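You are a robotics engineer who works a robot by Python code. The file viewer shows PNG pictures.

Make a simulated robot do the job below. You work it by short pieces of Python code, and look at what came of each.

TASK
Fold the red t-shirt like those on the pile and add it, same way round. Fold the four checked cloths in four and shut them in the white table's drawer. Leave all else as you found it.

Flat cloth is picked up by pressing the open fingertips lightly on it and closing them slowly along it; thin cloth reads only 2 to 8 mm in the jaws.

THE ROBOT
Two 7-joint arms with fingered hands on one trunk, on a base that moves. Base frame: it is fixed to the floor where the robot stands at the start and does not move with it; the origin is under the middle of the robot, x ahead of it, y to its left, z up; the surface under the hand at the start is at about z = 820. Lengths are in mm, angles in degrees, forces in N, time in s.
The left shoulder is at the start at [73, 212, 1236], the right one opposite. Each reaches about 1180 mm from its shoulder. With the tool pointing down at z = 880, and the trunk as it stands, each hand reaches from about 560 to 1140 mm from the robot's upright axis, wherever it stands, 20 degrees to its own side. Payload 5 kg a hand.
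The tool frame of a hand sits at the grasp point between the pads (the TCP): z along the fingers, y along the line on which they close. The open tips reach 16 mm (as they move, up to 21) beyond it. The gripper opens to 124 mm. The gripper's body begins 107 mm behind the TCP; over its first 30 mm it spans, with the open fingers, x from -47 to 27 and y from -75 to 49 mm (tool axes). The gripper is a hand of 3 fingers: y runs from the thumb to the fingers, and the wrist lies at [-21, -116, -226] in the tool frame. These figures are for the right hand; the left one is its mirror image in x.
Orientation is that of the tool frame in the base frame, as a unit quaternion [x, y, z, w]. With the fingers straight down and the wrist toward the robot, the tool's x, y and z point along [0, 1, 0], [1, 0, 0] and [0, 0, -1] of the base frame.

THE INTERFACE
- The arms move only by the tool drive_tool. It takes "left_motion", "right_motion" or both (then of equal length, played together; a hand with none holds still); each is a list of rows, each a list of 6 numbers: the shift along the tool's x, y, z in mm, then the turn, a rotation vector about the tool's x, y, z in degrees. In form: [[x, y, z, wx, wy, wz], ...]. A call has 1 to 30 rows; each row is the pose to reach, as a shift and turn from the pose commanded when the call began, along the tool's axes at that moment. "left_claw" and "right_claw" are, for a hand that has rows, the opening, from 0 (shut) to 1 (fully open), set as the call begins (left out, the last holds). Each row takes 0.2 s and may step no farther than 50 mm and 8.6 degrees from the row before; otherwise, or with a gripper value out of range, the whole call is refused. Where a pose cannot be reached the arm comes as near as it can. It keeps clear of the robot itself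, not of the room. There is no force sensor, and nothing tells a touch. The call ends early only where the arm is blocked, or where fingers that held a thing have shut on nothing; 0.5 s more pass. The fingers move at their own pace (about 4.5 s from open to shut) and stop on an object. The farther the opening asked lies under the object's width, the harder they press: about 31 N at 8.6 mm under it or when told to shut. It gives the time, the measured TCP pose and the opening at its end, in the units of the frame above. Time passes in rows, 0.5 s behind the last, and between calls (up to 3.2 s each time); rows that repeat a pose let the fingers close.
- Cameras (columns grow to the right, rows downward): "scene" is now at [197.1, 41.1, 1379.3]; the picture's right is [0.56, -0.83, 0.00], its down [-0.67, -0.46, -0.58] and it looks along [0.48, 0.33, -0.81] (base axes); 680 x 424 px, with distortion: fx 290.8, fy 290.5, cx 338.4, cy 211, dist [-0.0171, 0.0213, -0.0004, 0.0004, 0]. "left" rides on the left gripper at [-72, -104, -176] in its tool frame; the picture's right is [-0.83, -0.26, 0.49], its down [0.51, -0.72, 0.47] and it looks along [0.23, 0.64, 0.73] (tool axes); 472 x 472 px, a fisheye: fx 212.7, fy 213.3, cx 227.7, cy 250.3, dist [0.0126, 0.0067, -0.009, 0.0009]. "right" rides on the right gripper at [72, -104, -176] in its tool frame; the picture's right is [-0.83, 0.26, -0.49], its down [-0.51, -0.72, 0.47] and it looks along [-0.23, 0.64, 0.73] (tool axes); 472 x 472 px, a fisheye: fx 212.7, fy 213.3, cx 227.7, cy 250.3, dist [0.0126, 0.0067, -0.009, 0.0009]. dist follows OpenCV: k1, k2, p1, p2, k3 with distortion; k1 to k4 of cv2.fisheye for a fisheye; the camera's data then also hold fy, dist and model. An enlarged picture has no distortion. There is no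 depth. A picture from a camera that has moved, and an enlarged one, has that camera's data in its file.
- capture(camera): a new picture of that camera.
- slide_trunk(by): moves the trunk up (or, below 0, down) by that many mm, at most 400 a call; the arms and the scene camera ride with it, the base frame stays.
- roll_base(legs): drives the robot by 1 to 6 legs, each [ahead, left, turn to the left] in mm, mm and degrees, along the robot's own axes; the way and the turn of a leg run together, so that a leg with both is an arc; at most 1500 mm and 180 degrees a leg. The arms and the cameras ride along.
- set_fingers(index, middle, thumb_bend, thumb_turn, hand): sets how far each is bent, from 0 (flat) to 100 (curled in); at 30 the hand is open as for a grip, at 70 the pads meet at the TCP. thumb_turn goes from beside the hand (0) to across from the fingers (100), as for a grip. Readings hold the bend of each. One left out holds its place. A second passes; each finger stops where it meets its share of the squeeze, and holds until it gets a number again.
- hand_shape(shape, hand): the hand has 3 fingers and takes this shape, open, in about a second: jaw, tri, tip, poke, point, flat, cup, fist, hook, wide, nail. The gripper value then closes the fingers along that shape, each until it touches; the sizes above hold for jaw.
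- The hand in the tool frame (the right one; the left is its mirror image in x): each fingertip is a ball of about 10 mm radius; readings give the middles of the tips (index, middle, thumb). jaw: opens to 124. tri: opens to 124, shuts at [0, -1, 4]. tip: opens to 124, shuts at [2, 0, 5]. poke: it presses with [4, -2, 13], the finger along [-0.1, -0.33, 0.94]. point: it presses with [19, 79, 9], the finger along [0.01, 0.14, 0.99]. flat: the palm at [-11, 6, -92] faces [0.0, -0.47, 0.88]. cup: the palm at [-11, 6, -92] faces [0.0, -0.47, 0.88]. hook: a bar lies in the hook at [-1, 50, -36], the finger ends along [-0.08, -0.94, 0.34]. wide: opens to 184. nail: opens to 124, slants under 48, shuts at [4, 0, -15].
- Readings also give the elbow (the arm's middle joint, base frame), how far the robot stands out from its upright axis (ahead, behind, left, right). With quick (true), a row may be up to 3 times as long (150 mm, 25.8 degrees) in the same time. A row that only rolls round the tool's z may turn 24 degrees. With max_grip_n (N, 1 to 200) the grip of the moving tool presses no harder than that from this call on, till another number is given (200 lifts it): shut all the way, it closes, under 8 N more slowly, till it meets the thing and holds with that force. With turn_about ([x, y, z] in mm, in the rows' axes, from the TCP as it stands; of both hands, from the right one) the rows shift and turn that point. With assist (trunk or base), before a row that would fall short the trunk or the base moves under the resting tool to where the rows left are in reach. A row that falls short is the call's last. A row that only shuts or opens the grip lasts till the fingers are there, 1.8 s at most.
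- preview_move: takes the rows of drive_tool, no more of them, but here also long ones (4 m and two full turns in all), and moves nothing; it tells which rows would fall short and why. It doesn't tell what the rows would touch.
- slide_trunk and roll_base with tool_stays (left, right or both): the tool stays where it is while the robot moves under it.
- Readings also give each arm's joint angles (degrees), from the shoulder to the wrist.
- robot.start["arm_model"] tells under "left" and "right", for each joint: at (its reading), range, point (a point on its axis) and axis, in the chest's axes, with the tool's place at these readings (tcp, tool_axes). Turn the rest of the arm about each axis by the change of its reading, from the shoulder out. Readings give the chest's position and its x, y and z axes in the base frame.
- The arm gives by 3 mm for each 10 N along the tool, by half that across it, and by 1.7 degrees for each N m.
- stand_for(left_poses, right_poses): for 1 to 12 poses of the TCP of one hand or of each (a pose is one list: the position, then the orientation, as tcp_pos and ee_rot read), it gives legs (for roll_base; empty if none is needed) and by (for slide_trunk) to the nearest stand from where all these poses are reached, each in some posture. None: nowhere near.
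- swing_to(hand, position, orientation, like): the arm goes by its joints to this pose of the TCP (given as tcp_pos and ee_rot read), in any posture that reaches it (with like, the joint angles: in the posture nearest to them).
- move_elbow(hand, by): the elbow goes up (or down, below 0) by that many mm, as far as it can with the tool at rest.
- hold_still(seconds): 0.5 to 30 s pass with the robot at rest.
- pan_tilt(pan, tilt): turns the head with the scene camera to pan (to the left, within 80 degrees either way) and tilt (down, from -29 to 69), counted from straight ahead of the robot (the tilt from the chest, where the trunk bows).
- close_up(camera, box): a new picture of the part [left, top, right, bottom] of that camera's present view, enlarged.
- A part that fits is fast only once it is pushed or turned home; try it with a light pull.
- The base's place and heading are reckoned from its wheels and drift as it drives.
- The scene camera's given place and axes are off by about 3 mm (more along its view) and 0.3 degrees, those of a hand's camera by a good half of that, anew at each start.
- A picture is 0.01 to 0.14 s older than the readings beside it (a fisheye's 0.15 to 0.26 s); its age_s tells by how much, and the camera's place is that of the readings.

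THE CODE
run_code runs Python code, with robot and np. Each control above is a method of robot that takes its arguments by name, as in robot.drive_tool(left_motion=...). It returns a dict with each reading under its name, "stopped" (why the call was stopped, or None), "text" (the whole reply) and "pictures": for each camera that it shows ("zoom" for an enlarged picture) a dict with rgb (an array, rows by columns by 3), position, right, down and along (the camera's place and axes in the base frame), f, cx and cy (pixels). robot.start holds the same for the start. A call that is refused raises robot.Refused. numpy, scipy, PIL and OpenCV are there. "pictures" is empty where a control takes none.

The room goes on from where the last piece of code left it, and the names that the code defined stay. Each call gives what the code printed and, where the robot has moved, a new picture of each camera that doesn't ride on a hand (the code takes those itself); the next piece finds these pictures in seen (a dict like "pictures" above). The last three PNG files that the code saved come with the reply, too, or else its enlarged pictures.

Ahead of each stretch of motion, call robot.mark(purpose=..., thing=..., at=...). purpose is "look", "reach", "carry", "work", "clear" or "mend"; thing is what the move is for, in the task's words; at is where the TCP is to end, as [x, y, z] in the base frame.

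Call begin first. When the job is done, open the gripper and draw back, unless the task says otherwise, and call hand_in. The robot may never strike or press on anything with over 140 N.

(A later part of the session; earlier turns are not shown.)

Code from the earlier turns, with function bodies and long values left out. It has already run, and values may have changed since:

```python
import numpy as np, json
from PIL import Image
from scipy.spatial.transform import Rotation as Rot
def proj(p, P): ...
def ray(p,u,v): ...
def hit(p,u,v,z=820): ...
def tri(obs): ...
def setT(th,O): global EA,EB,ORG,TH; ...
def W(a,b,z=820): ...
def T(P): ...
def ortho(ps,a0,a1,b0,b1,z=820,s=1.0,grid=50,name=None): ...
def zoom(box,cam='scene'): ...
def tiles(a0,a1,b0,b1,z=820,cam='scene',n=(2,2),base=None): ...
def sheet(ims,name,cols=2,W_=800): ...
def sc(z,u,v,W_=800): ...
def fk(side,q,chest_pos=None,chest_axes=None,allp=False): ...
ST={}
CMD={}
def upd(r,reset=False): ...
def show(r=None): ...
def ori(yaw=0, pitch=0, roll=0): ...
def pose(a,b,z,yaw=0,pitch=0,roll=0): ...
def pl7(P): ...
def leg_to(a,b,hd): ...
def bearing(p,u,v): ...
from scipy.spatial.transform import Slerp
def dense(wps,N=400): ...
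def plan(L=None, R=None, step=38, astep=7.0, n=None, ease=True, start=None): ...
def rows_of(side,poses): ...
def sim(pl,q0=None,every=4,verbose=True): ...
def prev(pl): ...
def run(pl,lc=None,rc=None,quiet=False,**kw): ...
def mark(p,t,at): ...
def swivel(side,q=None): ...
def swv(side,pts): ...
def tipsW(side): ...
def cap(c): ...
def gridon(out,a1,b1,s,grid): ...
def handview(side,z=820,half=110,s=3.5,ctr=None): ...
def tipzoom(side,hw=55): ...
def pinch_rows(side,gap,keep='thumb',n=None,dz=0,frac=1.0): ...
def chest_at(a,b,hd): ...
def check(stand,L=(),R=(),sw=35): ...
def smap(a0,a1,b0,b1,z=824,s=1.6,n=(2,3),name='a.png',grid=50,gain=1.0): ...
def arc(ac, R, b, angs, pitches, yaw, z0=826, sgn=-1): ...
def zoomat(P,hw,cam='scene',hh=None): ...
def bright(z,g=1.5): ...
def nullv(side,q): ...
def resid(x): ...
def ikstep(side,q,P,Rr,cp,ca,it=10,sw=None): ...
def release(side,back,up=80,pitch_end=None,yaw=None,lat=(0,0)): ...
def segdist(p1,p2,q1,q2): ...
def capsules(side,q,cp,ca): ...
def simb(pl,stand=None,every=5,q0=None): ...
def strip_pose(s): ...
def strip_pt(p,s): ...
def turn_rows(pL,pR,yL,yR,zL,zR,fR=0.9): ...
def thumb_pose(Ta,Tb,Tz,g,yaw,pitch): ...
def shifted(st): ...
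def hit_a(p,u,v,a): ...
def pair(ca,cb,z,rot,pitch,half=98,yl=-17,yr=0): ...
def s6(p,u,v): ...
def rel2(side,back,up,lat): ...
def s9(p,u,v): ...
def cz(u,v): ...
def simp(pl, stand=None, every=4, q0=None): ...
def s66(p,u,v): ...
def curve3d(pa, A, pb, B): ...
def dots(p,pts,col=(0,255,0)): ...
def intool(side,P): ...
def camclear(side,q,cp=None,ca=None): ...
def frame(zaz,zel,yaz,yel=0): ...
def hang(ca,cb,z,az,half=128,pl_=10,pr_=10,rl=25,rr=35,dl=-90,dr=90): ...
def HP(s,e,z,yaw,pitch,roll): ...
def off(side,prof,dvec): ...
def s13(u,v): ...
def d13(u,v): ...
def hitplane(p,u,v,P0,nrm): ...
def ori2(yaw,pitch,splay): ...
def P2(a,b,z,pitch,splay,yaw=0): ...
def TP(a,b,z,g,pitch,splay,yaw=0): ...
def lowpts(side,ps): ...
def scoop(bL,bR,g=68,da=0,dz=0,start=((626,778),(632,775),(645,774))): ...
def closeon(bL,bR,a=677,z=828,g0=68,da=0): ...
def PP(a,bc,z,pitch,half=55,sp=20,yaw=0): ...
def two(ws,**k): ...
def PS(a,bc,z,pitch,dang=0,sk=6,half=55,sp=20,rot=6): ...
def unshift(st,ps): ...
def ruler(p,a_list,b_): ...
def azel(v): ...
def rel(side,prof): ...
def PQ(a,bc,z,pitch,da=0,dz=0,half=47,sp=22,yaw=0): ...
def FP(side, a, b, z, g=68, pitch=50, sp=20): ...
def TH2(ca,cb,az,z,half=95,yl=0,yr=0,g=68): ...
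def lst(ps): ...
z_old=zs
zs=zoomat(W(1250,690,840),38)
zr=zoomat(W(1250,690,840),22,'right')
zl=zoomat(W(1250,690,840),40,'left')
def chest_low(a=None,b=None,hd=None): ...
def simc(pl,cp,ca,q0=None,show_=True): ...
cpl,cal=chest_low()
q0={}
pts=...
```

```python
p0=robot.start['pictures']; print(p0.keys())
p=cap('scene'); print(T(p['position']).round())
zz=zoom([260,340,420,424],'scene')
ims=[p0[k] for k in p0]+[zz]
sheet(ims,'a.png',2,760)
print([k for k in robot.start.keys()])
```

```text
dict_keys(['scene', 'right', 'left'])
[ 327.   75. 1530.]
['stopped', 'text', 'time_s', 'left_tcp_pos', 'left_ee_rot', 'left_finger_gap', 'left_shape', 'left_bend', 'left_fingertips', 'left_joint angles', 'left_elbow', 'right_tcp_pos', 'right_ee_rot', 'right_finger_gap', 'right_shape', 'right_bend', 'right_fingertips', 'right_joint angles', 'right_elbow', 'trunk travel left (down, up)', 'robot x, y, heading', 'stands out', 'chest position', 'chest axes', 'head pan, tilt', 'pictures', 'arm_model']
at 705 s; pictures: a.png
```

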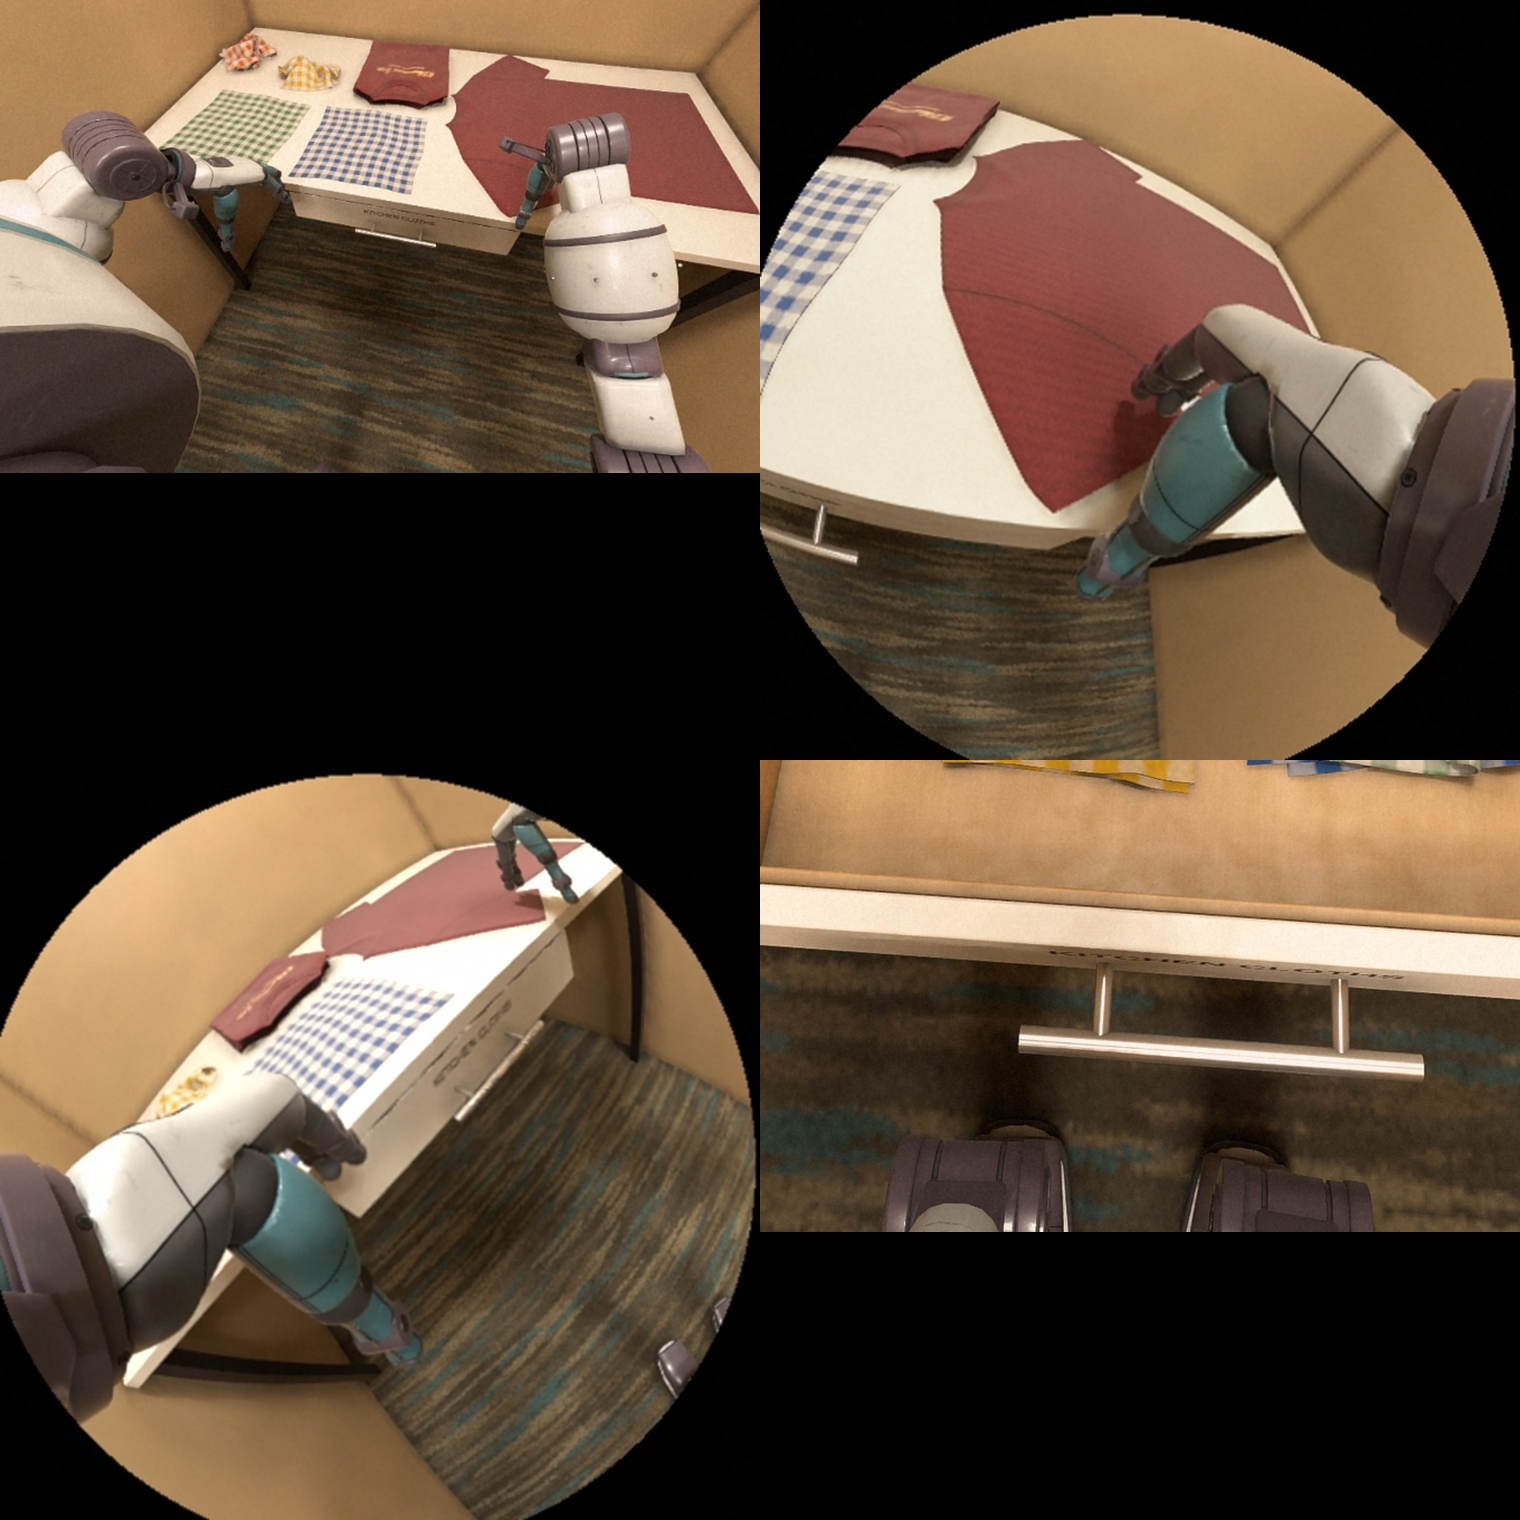

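```python
show()
```

```text
left tcp [903.2 248.1 966. ] err [0. 0. 0.] rot err [0. 0. 0.] gap 55.5 elb [ 405.  615. 1076.] q [34.5, 47.2, -44.2, 117.5, 4.7, -56.8, 62.2]
    tips [[-8.2, 37.1, 5.0], [15.3, 37.3, 5.0], [-0.4, -39.3, 3.6]] bend [52.0, 52.0, 52.0, 100.0]
right tcp [ 880.9 -132.4  955.3] err [0. 0. 0.] rot err [0. 0. 0.] gap 54.7 elb [ 384. -532. 1140.] q [38.5, 57.9, -58.1, 118.6, -12.3, -45.0, 87.9]
    tips [[7.8, 37.2, 5.2], [-15.3, 37.1, 5.1], [-0.7, -38.8, 3.5]] bend [52.0, 52.0, 54.0, 100.0]
t 705.4 base [221.  71.] -0.3 out [740.0, 260.0, 640.0, 690.0] chest [ 209.   70. 1376.] trunk [-556.0, 7.0] head [4.9, 55.9]
at 705 s; pictures: none, as the robot has not moved
```

```python
s0=cap('scene'); Image.fromarray(s0['rgb']).resize((1360,848),Image.LANCZOS).save('a.png')
z1=zoomat(W(1250,680,840),45); l0=cap('left'); r0=cap('right')
sheet([z1,l0,r0],'b.png',cols=2)
```

```text
at 705 s; pictures: a.png, b.png
```

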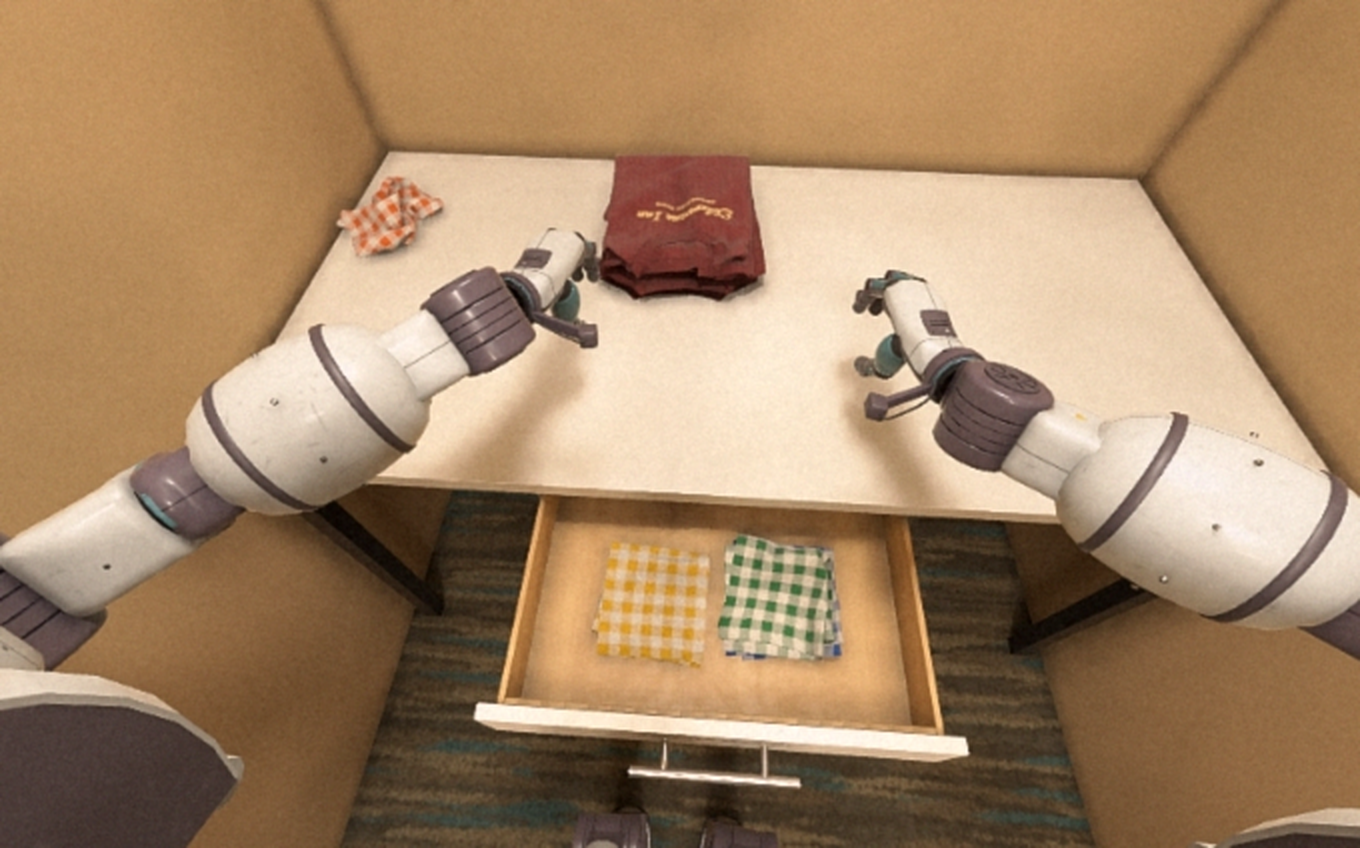

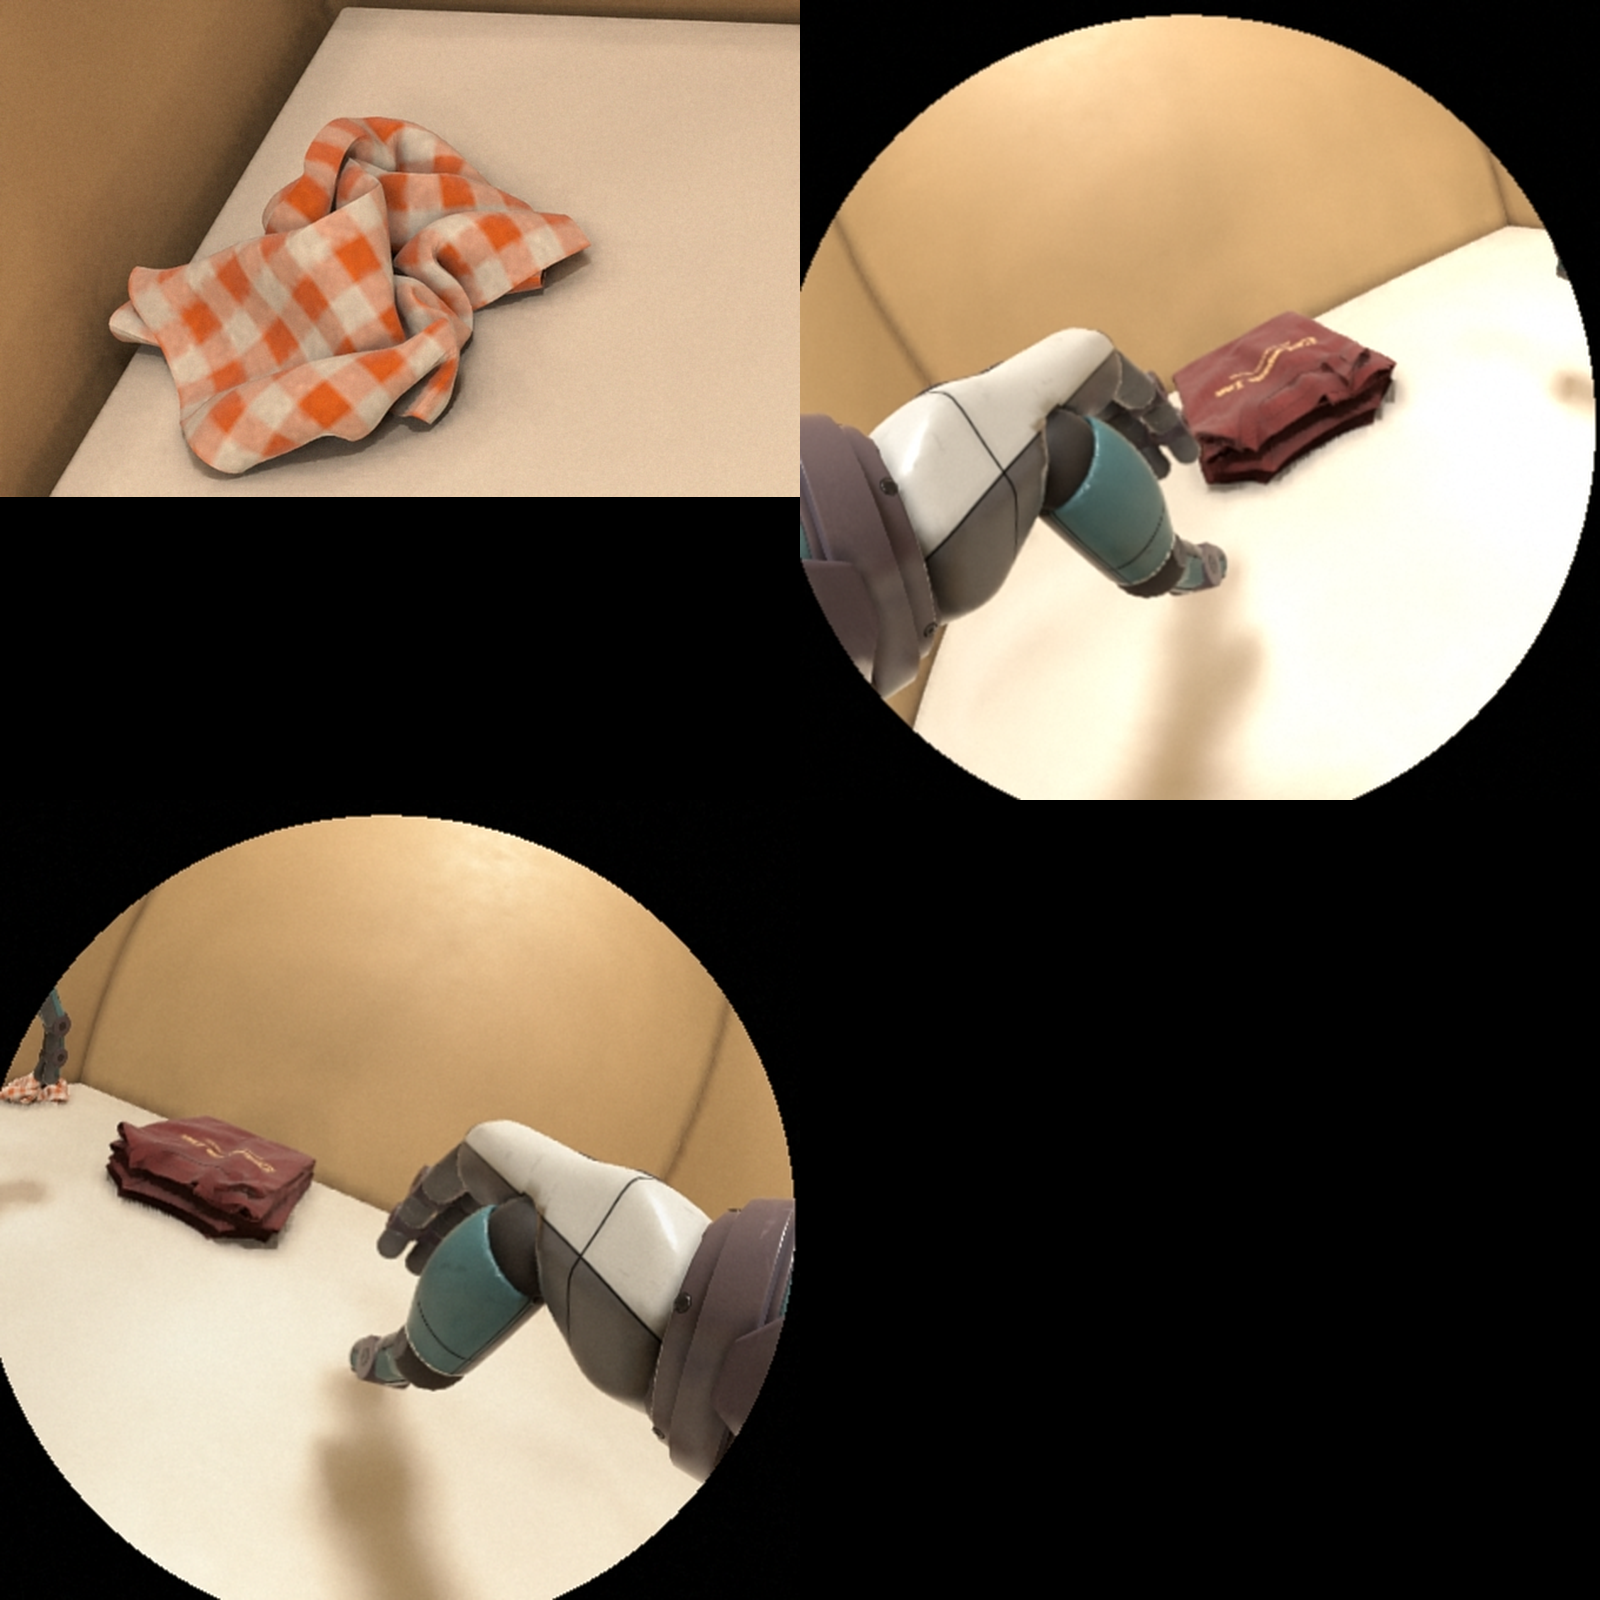

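```python
mark('reach','orange checked cloth',pose(1275,605,838,20,20))
r=upd(robot.slide_trunk(by=-70,tool_stays='both'),True); show(r)
s0=cap('scene'); Image.fromarray(s0['rgb']).resize((1360,848),Image.LANCZOS).save('a.png')
print(T(s0['position']).round(), azel(s0['along']))
```

```text
left tcp [904.  248.4 966.6] err [0. 0. 0.] rot err [0. 0. 0.] gap 55.5 elb [ 440.  631. 1012.] q [46.2, 49.6, -38.2, 128.4, 9.7, -65.9, 59.5]
    tips [[-8.2, 37.1, 5.0], [15.3, 37.3, 5.0], [-0.4, -39.3, 3.6]] bend [52.0, 52.0, 52.0, 100.0]
right tcp [ 881.8 -132.5  956.2] err [0. 0. 0.] rot err [0. 0. 0.] gap 54.7 elb [ 407. -556. 1093.] q [49.6, 62.9, -52.2, 130.1, -5.4, -51.4, 83.4]
    tips [[7.8, 37.2, 5.2], [-15.3, 37.1, 5.1], [-0.7, -38.8, 3.5]] bend [52.0, 52.0, 54.0, 100.0]
t 707.3 base [221.  71.] -0.3 out [740.0, 260.0, 650.0, 720.0] chest [ 257.   70. 1305.] trunk [-486.0, 77.0] head [4.9, 55.9]
[ 399.   75. 1445.] [  5. -56.]
at 707 s; pictures: scene, a.png
```

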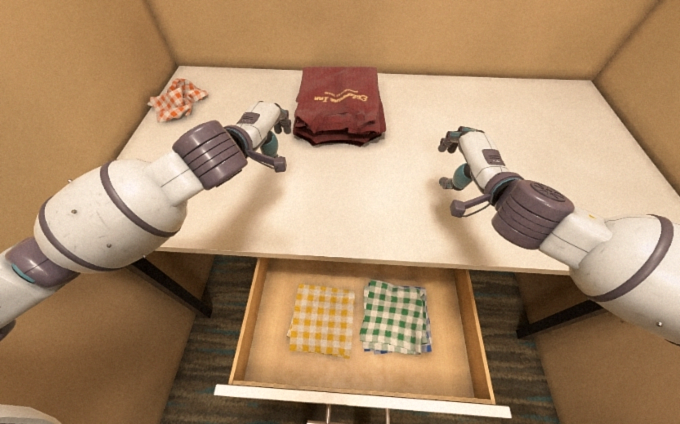

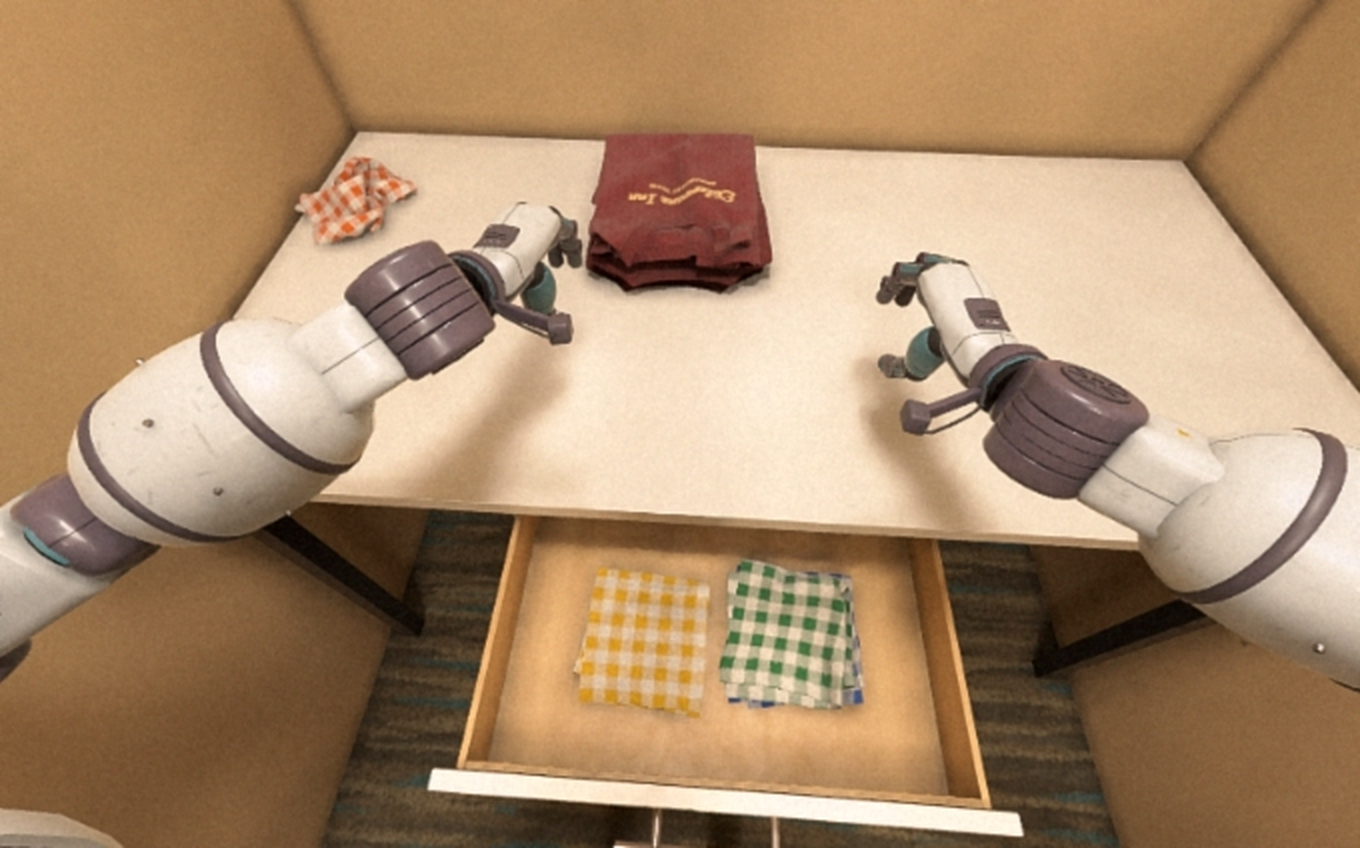

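```python
print(np.round(ST['chest axes'],2))
for pit in (15,28,40):
    pl=plan(L=[pose(1050,440,985,14,22),pose(1235,590,928,20,pit),pose(1275,605,838,20,pit)])
    prev(pl); simp(pl)
z2=zoomat(W(1250,670,840),36)
sheet([z1,z2],'b.png',cols=1,W_=1200)
```

```text
[[ 0.87  0.33 -0.37]
 [-0.35  0.94  0.  ]
 [ 0.34  0.13  0.93]]
preview: every row is in reach
left plain: elbow end [ 694.  452. 1134.] b range 452.0 648.0 z min 1016.0 q [ 87.  24. -39.  17.  33. -28.  17.] e 0.0
preview: every row is in reach
left plain: elbow end [ 642.  493. 1071.] b range 493.0 648.0 z min 1016.0 q [ 76.  29. -38.  35.   8. -22.  44.] e 0.0
preview: every row is in reach
left plain: elbow end [ 620.  475. 1024.] b range 475.0 648.0 z min 1016.0 q [ 69.  26. -23.  39. -32. -14.  69.] e 0.0
at 707 s; pictures: scene, b.png
```

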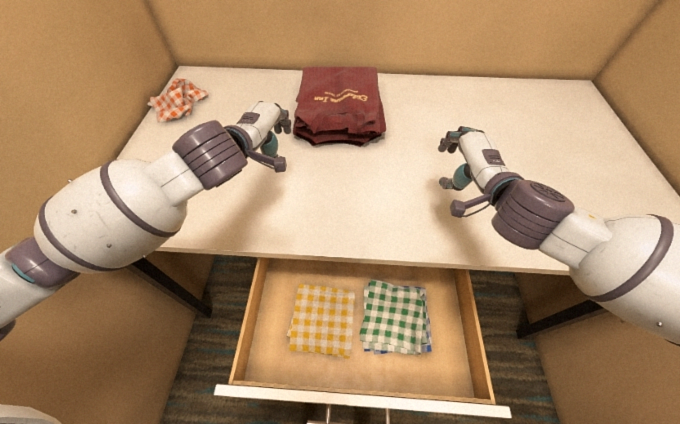

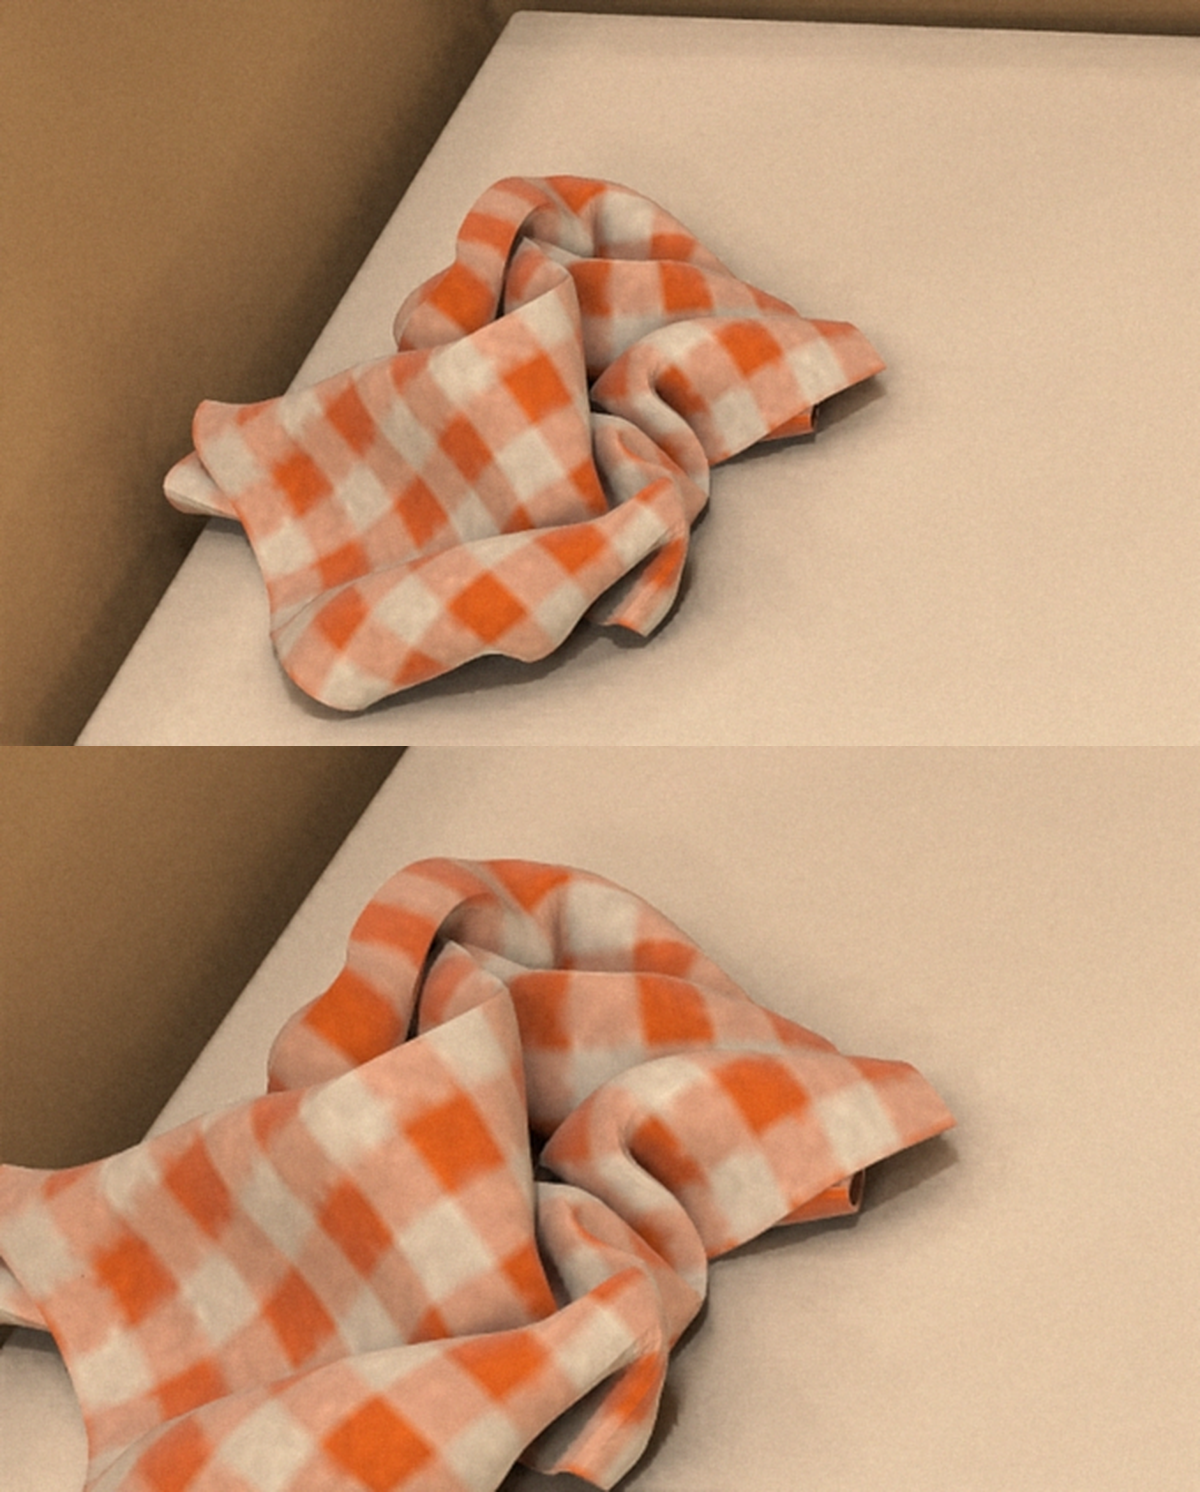

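```python
pre=TP(1205,585,885,68,28,0,25)
print(T(pre[0]).round(),lowpts('left',pre))
pl=plan(L=[pose(1050,420,985,14,25),pre])
r=prev(pl)
if 'every row' in r['text']:
    run(pl,lc=0.55)
```

```text
[1239.  601.  908.] {'wrist': array([1041.,  532., 1053.]), 'cam': array([1111.,  462., 1015.]), 'body': array([1135.,  563.,  971.])}
preview: every row is in reach
left tcp [1239.3  599.8  906.1] err [ 0.3 -1.  -2.2] rot err [ 0.3 -0.2  0.2] gap 66.5 elb [ 598.  543. 1058.] q [70.6, 35.9, -35.8, 57.1, 4.7, -39.6, 50.5]
    tips [[-9.2, 43.4, 4.6], [14.6, 44.0, 5.0], [0.2, -45.0, 4.1]] bend [48.0, 48.0, 49.0, 100.0]
right tcp [ 881.6 -132.3  955.4] err [-0.2  0.2 -0.8] rot err [0. 0. 0.] gap 54.7 elb [ 407. -556. 1093.] q [49.6, 62.8, -52.2, 130.0, -5.5, -51.4, 83.5]
    tips [[7.8, 37.2, 5.2], [-15.3, 37.1, 5.1], [-0.7, -38.8, 3.5]] bend [52.0, 52.0, 54.0, 100.0]
t 711.7 base [221.  71.] -0.3 out [1070.0, 260.0, 590.0, 720.0] chest [ 257.   70. 1305.] trunk [-486.0, 77.0] head [4.9, 55.9]
at 712 s; pictures: scene
```

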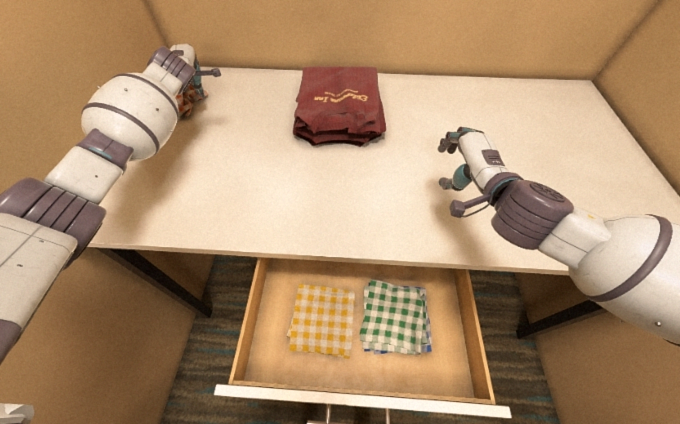

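```python
zl=zoomat(W(1265,610,835),55,'left'); zs=zoomat(W(1255,625,850),36); l0=cap('left')
sheet([zl,l0,zs],'b.png',cols=2)
for z in (zl,zs): print(proj(z,W(1265,601,838))*800/z['rgb'].shape[1])
```

```text
[404.04831367 335.69559717]
[503.16756418 270.26798883]
at 712 s; pictures: b.png
```

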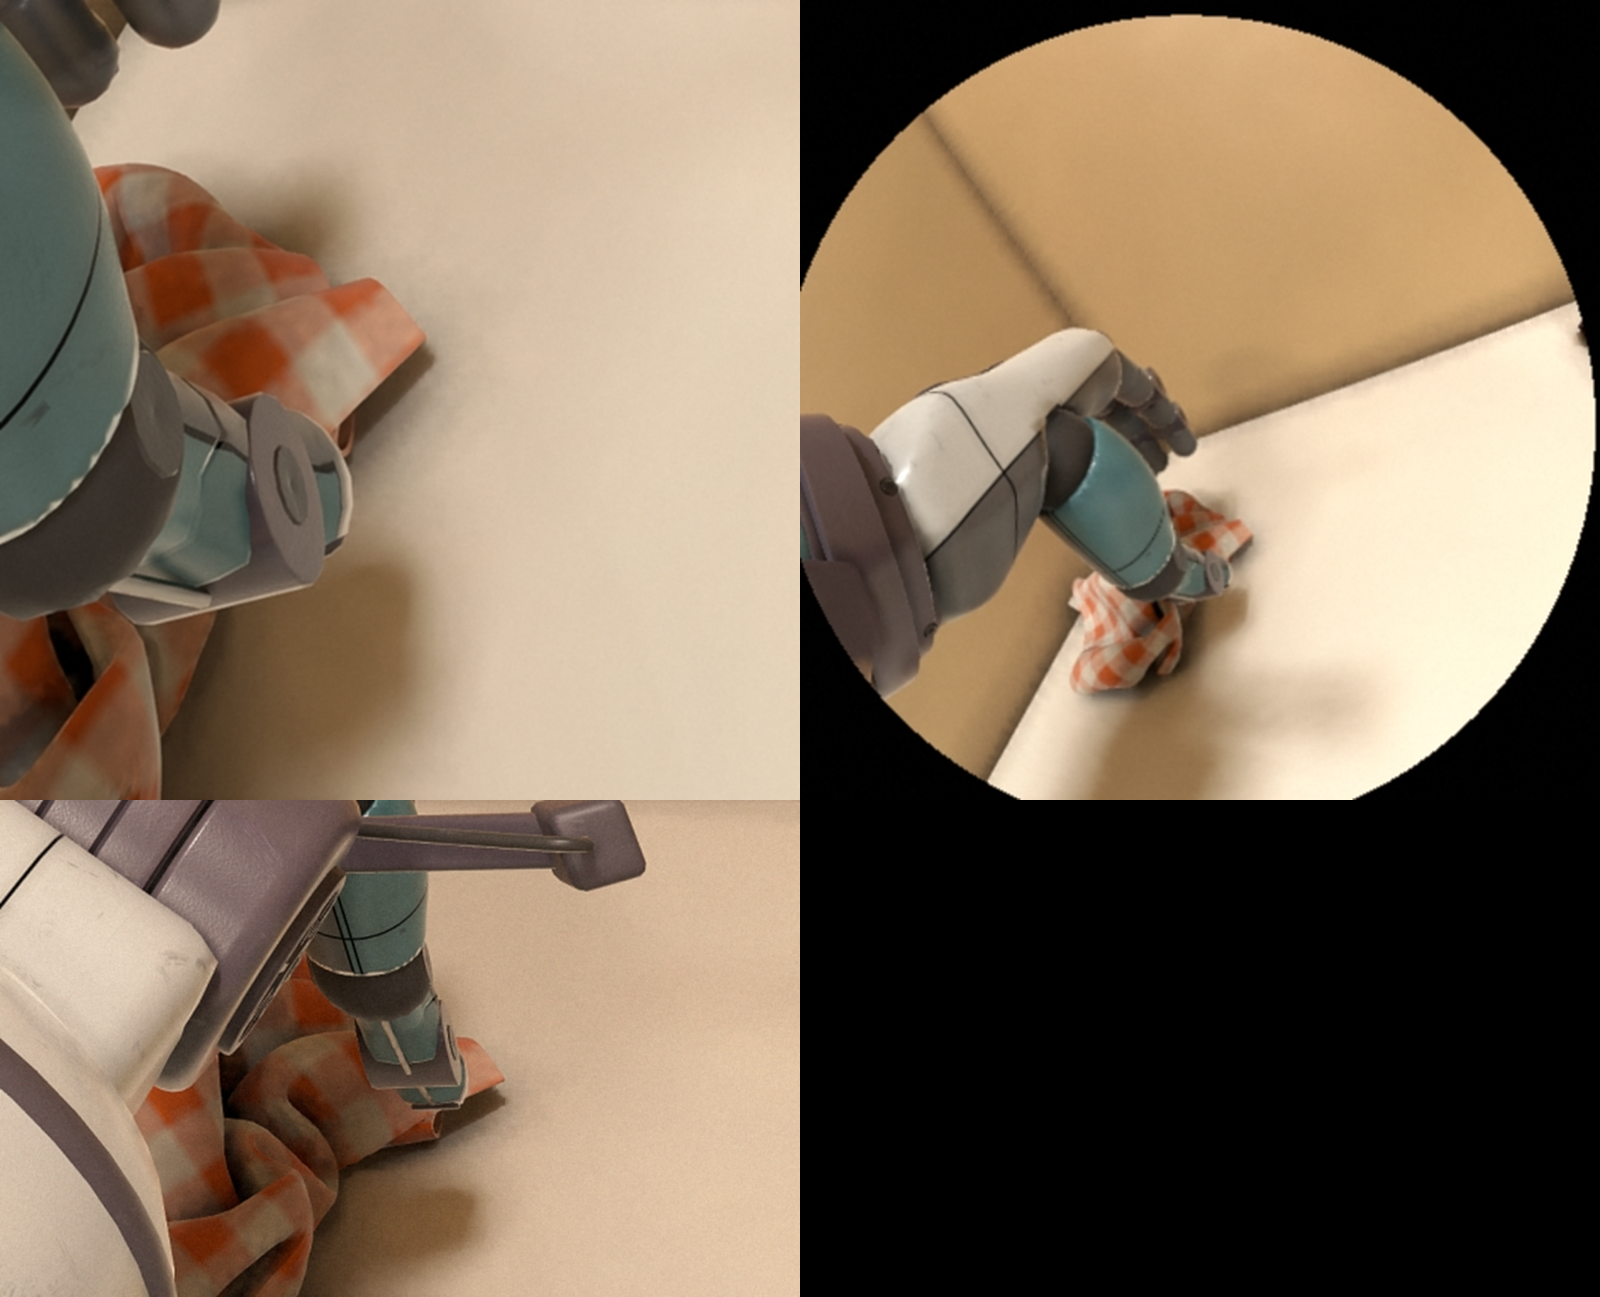

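```python
for nm,(u1,v1),(u2,v2) in (('tip',(426,338),(505,280)),('fold',(376,279),(485,240)),('roll',(352,452),(438,338))):
    X,e=tri([sc(zl,u1,v1),sc(zs,u2,v2)]); print(nm,T(X).round(),np.round(e,1))
print([T(t).round() for t in tipsW('left')])
```

```text
tip [1272.  605.  829.] [1.5 1.5]
fold [1283.  614.  836.] [0. 0.]
roll [1254.  624.  819.] [1.8 1.8]
[array([1280.,  608.,  922.]), array([1271.,  630.,  922.]), array([1205.,  584.,  882.])]
at 712 s; pictures: none, as the robot has not moved
```

```python
PI=17
g0=TP(1240,608,831,56,PI,0,25)
mark('reach','orange checked cloth',g0)
pl=plan(L=[TP(1228,599,858,60,21,0,25),TP(1238,607,838,56,PI,0,25),g0],step=20)
cl=[TP(1240+19*min(1,(i+1)/10),608+9*min(1,(i+1)/10),831,max(4,56-5.4*(i+1)),PI,0,25) for i in range(13)]
r=prev({'left':pl['left']+cl})
if 'every row' in r['text']:
    run(pl,lc=0.45)
    t1=tipzoom('left')
    print([T(t).round() for t in tipsW('left')])
    sheet([t1],'b.png',cols=1)
```

```text
preview: every row is in reach
left tcp [1270.7  621.5  848.5] err [-1.4 -1.5  3.5] rot err [ 0.3 -0.1  0.1] gap 55.9 elb [ 682.  466. 1122.] q [84.4, 25.5, -38.1, 22.8, 22.0, -30.5, 29.1]
    tips [[-9.5, 37.4, 4.9], [15.5, 38.8, 5.4], [0.0, -38.6, 2.9]] bend [52.0, 52.0, 52.0, 100.0]
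right tcp [ 880.4 -133.   955.7] err [-1.4 -0.5 -0.5] rot err [0. 0. 0.] gap 54.7 elb [ 406. -555. 1093.] q [49.5, 62.8, -52.3, 130.0, -5.5, -51.4, 83.5]
    tips [[7.8, 37.2, 5.2], [-15.3, 37.1, 5.1], [-0.7, -38.8, 3.5]] bend [52.0, 52.0, 54.0, 100.0]
t 713.3 base [221.  71.] -0.3 out [1110.0, 260.0, 610.0, 720.0] chest [ 255.   69. 1305.] trunk [-486.0, 77.0] head [4.9, 55.9]
[array([1309.,  629.,  855.]), array([1299.,  652.,  854.]), array([1238.,  606.,  835.])]
at 713 s; pictures: scene, b.png
```

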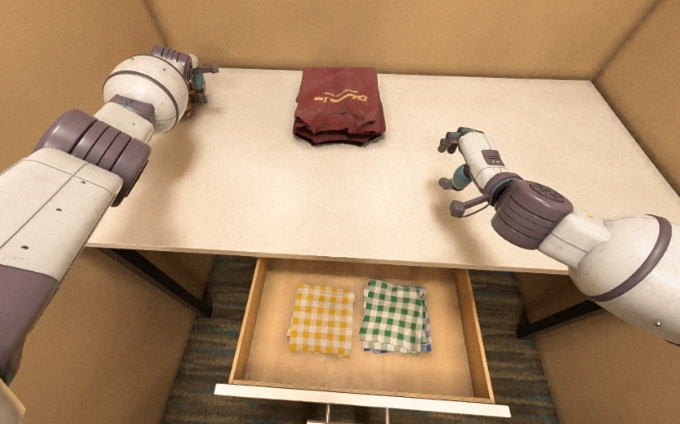

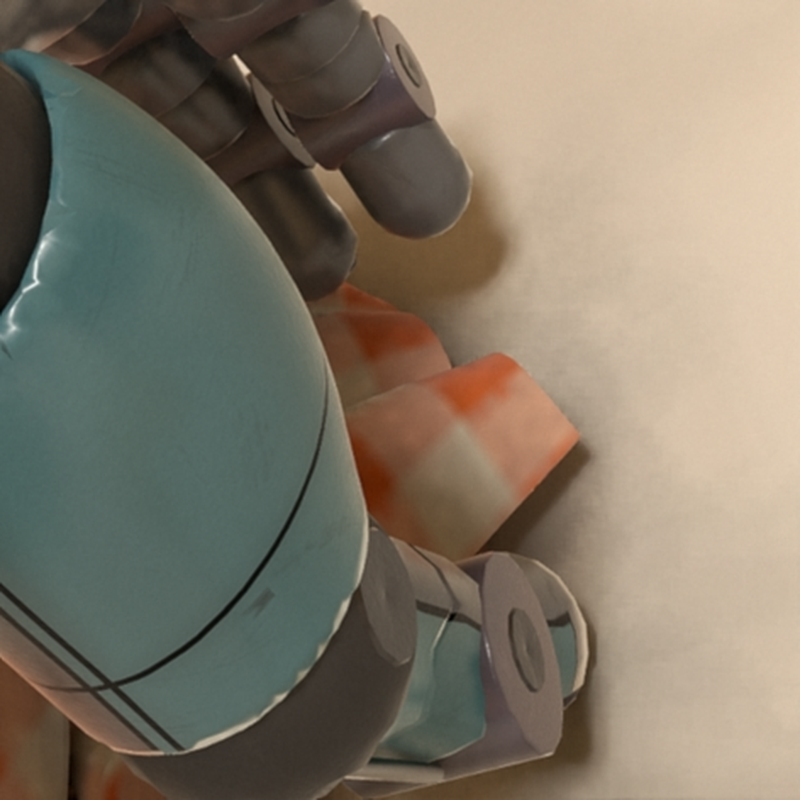

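```python
cl=[TP(1240+19*min(1,(i+1)/10),608+9*min(1,(i+1)/10),833.3,max(4,56-5.4*(i+1)),PI-4*min(1,(i+1)/10),0,25) for i in range(13)]
r=prev({'left':cl})
if 'every row' in r['text']:
    run({'left':cl},lc=0)
    t1=tipzoom('left'); sheet([t1],'b.png',cols=1)
```

```text
preview: every row is in reach
left tcp [1267.5  620.9  840.5] err [-1.5 -0.7  1.6] rot err [ 0.1  0.  -0. ] gap 0.0 elb [ 706.  437. 1154.] q [89.4, 21.8, -36.6, 11.1, 27.1, -29.1, 20.3]
    tips [[-13.6, 2.7, 4.5], [16.2, 2.0, 5.0], [-0.9, -10.6, 3.5]] bend [70.0, 71.0, 70.0, 100.0]
right tcp [ 881.1 -132.7  955.5] err [-0.7 -0.2 -0.7] rot err [0. 0. 0.] gap 54.7 elb [ 407. -556. 1093.] q [49.5, 62.9, -52.2, 130.0, -5.5, -51.4, 83.5]
    tips [[7.8, 37.2, 5.2], [-15.3, 37.1, 5.1], [-0.7, -38.8, 3.5]] bend [52.0, 52.0, 54.0, 100.0]
t 716.4 base [221.  71.] -0.3 out [1080.0, 260.0, 600.0, 720.0] chest [ 256.   70. 1305.] trunk [-486.0, 77.0] head [4.9, 55.9]
at 716 s; pictures: scene, b.png
```

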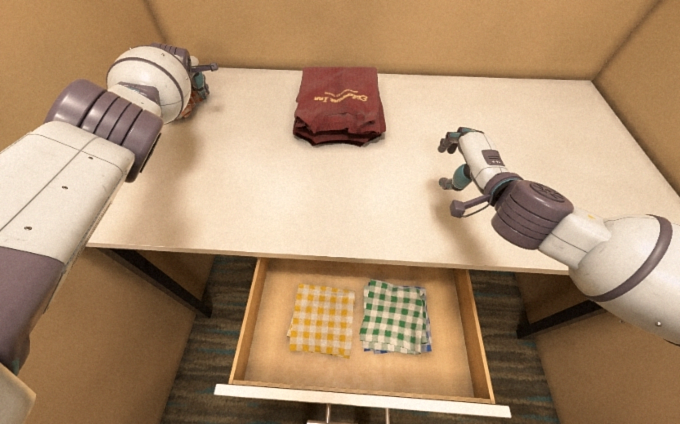

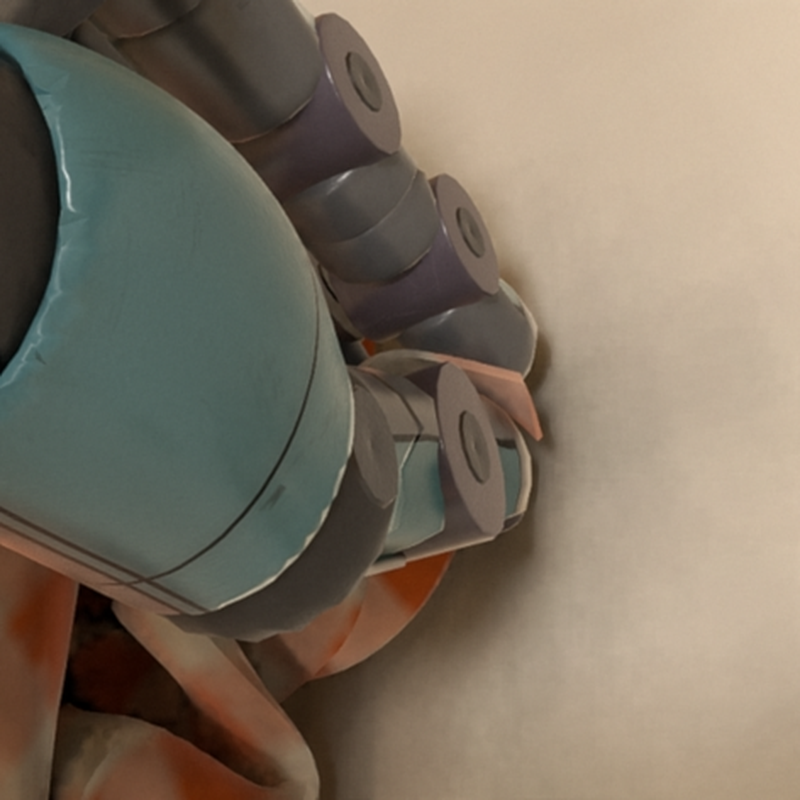

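```python
e=P2(1110,480,1215,38,-4,10)
mark('carry','orange checked cloth',e)
pl=plan(L=[P2(1258,620,880,17,0,25),P2(1215,600,1020,27,0,21),e],step=34)
r=prev(pl); simp(pl); simb(pl,every=0)
if 'every row' in r['text']:
    run(pl)
```

```text
preview: every row is in reach
left plain: elbow end [ 523.  653. 1123.] b range 464.0 653.0 z min 1091.0 q [ 70.  53. -29. 102.  25. -57.  44.] e 0.0
arms apart 283 max ik err 0.0 b range -626 674
left tcp [1110.3  478.6 1213.8] err [ 0.3 -1.4 -1.2] rot err [0.  0.2 0.1] gap 0.0 elb [ 519.  667. 1148.] q [73.7, 56.4, -35.6, 102.3, 24.8, -54.9, 48.3]
    tips [[-9.0, 4.0, 4.6], [18.4, 1.5, 4.5], [1.8, -8.7, 3.3]] bend [70.0, 71.0, 70.0, 100.0]
right tcp [ 881.7 -132.5  955.3] err [-0.1  0.  -0.9] rot err [0. 0. 0.] gap 54.7 elb [ 407. -556. 1093.] q [49.6, 62.9, -52.2, 130.1, -5.4, -51.4, 83.5]
    tips [[7.8, 37.2, 5.2], [-15.3, 37.1, 5.1], [-0.7, -38.8, 3.5]] bend [52.0, 52.0, 54.0, 100.0]
t 721.1 base [221.  71.] -0.3 out [910.0, 260.0, 690.0, 720.0] chest [ 257.   70. 1305.] trunk [-486.0, 77.0] head [4.9, 55.9]
at 721 s; pictures: scene
```

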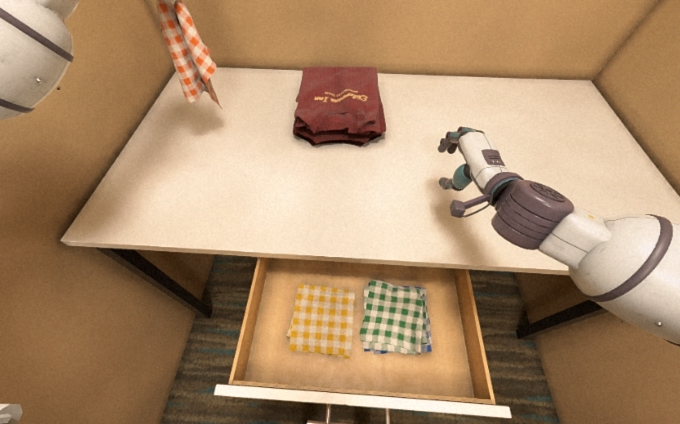

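```python
mark('carry','orange checked cloth',P2(790,50,1275,42,-8,-15))
r=upd(robot.slide_trunk(by=70,tool_stays='both'),True); show(r)
if not r['stopped']:
    r=upd(robot.roll_base(legs=[leg_to(104,40,0)]),True); show(r)
```

```text
left tcp [1111.4  479.1 1211.8] err [0. 0. 0.] rot err [0. 0. 0.] gap 0.0 elb [ 489.  649. 1203.] q [60.0, 53.1, -41.1, 94.1, 19.2, -47.1, 51.8]
    tips [[-9.0, 4.0, 4.6], [18.4, 1.5, 4.5], [1.8, -8.7, 3.3]] bend [70.0, 71.0, 70.0, 100.0]
right tcp [ 881.6 -132.   953.9] err [0. 0. 0.] rot err [0. 0. 0.] gap 54.7 elb [ 383. -531. 1139.] q [38.4, 57.8, -58.0, 118.5, -12.3, -45.0, 87.8]
    tips [[7.8, 37.2, 5.2], [-15.3, 37.1, 5.1], [-0.7, -38.8, 3.5]] bend [52.0, 52.0, 54.0, 100.0]
t 723.0 base [221.  71.] -0.3 out [920.0, 260.0, 670.0, 690.0] chest [ 210.   70. 1376.] trunk [-556.0, 7.0] head [4.9, 55.9]
left tcp [ 990.9  454.9 1212.1] err [0. 0. 0.] rot err [0. 0. 0.] gap 0.0 elb [ 366.  620. 1204.] q [60.1, 53.1, -41.1, 94.2, 19.2, -47.1, 51.8]
    tips [[-9.0, 4.0, 4.6], [18.4, 1.5, 4.5], [1.8, -8.7, 3.3]] bend [70.0, 71.0, 70.0, 100.0]
right tcp [ 766.4 -158.2  954. ] err [0. 0. 0.] rot err [0. 0. 0.] gap 54.7 elb [ 271. -562. 1139.] q [38.4, 57.9, -58.0, 118.6, -12.3, -45.0, 87.8]
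    tips [[7.8, 37.2, 5.2], [-15.3, 37.1, 5.1], [-0.7, -38.8, 3.5]] bend [52.0, 52.0, 54.0, 100.0]
t 724.9 base [103.  37.] 0.3 out [920.0, 260.0, 680.0, 690.0] chest [  94.   39. 1376.] trunk [-556.0, 7.0] head [4.9, 55.9]
at 725 s; pictures: scene
```

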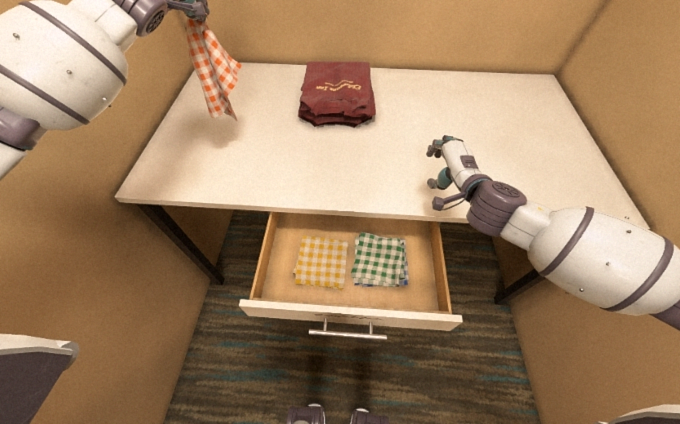

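```python
zs=zoomat(W(990,455,1030),75,hh=75); t1=tipzoom('left',70); l0=cap('left'); zr=zoomat(W(990,455,1030),80,'right')
sheet([zs,t1,l0,zr],'b.png',cols=2)
e=P2(790,50,1275,42,-8,-15)
pl=plan(L=[P2(880,270,1255,40,-6,-4),e],step=36)
r=prev(pl); simp(pl); simb(pl,every=0)
```

```text
preview: every row is in reach
left plain: elbow end [ 438.  527. 1154.] b range 527.0 631.0 z min 1154.0 q [ 61.  38. -48. 127.  15. -65.  56.] e 0.0
arms apart 265 max ik err 0.0 b range -631 587
at 729 s; pictures: scene, b.png
```

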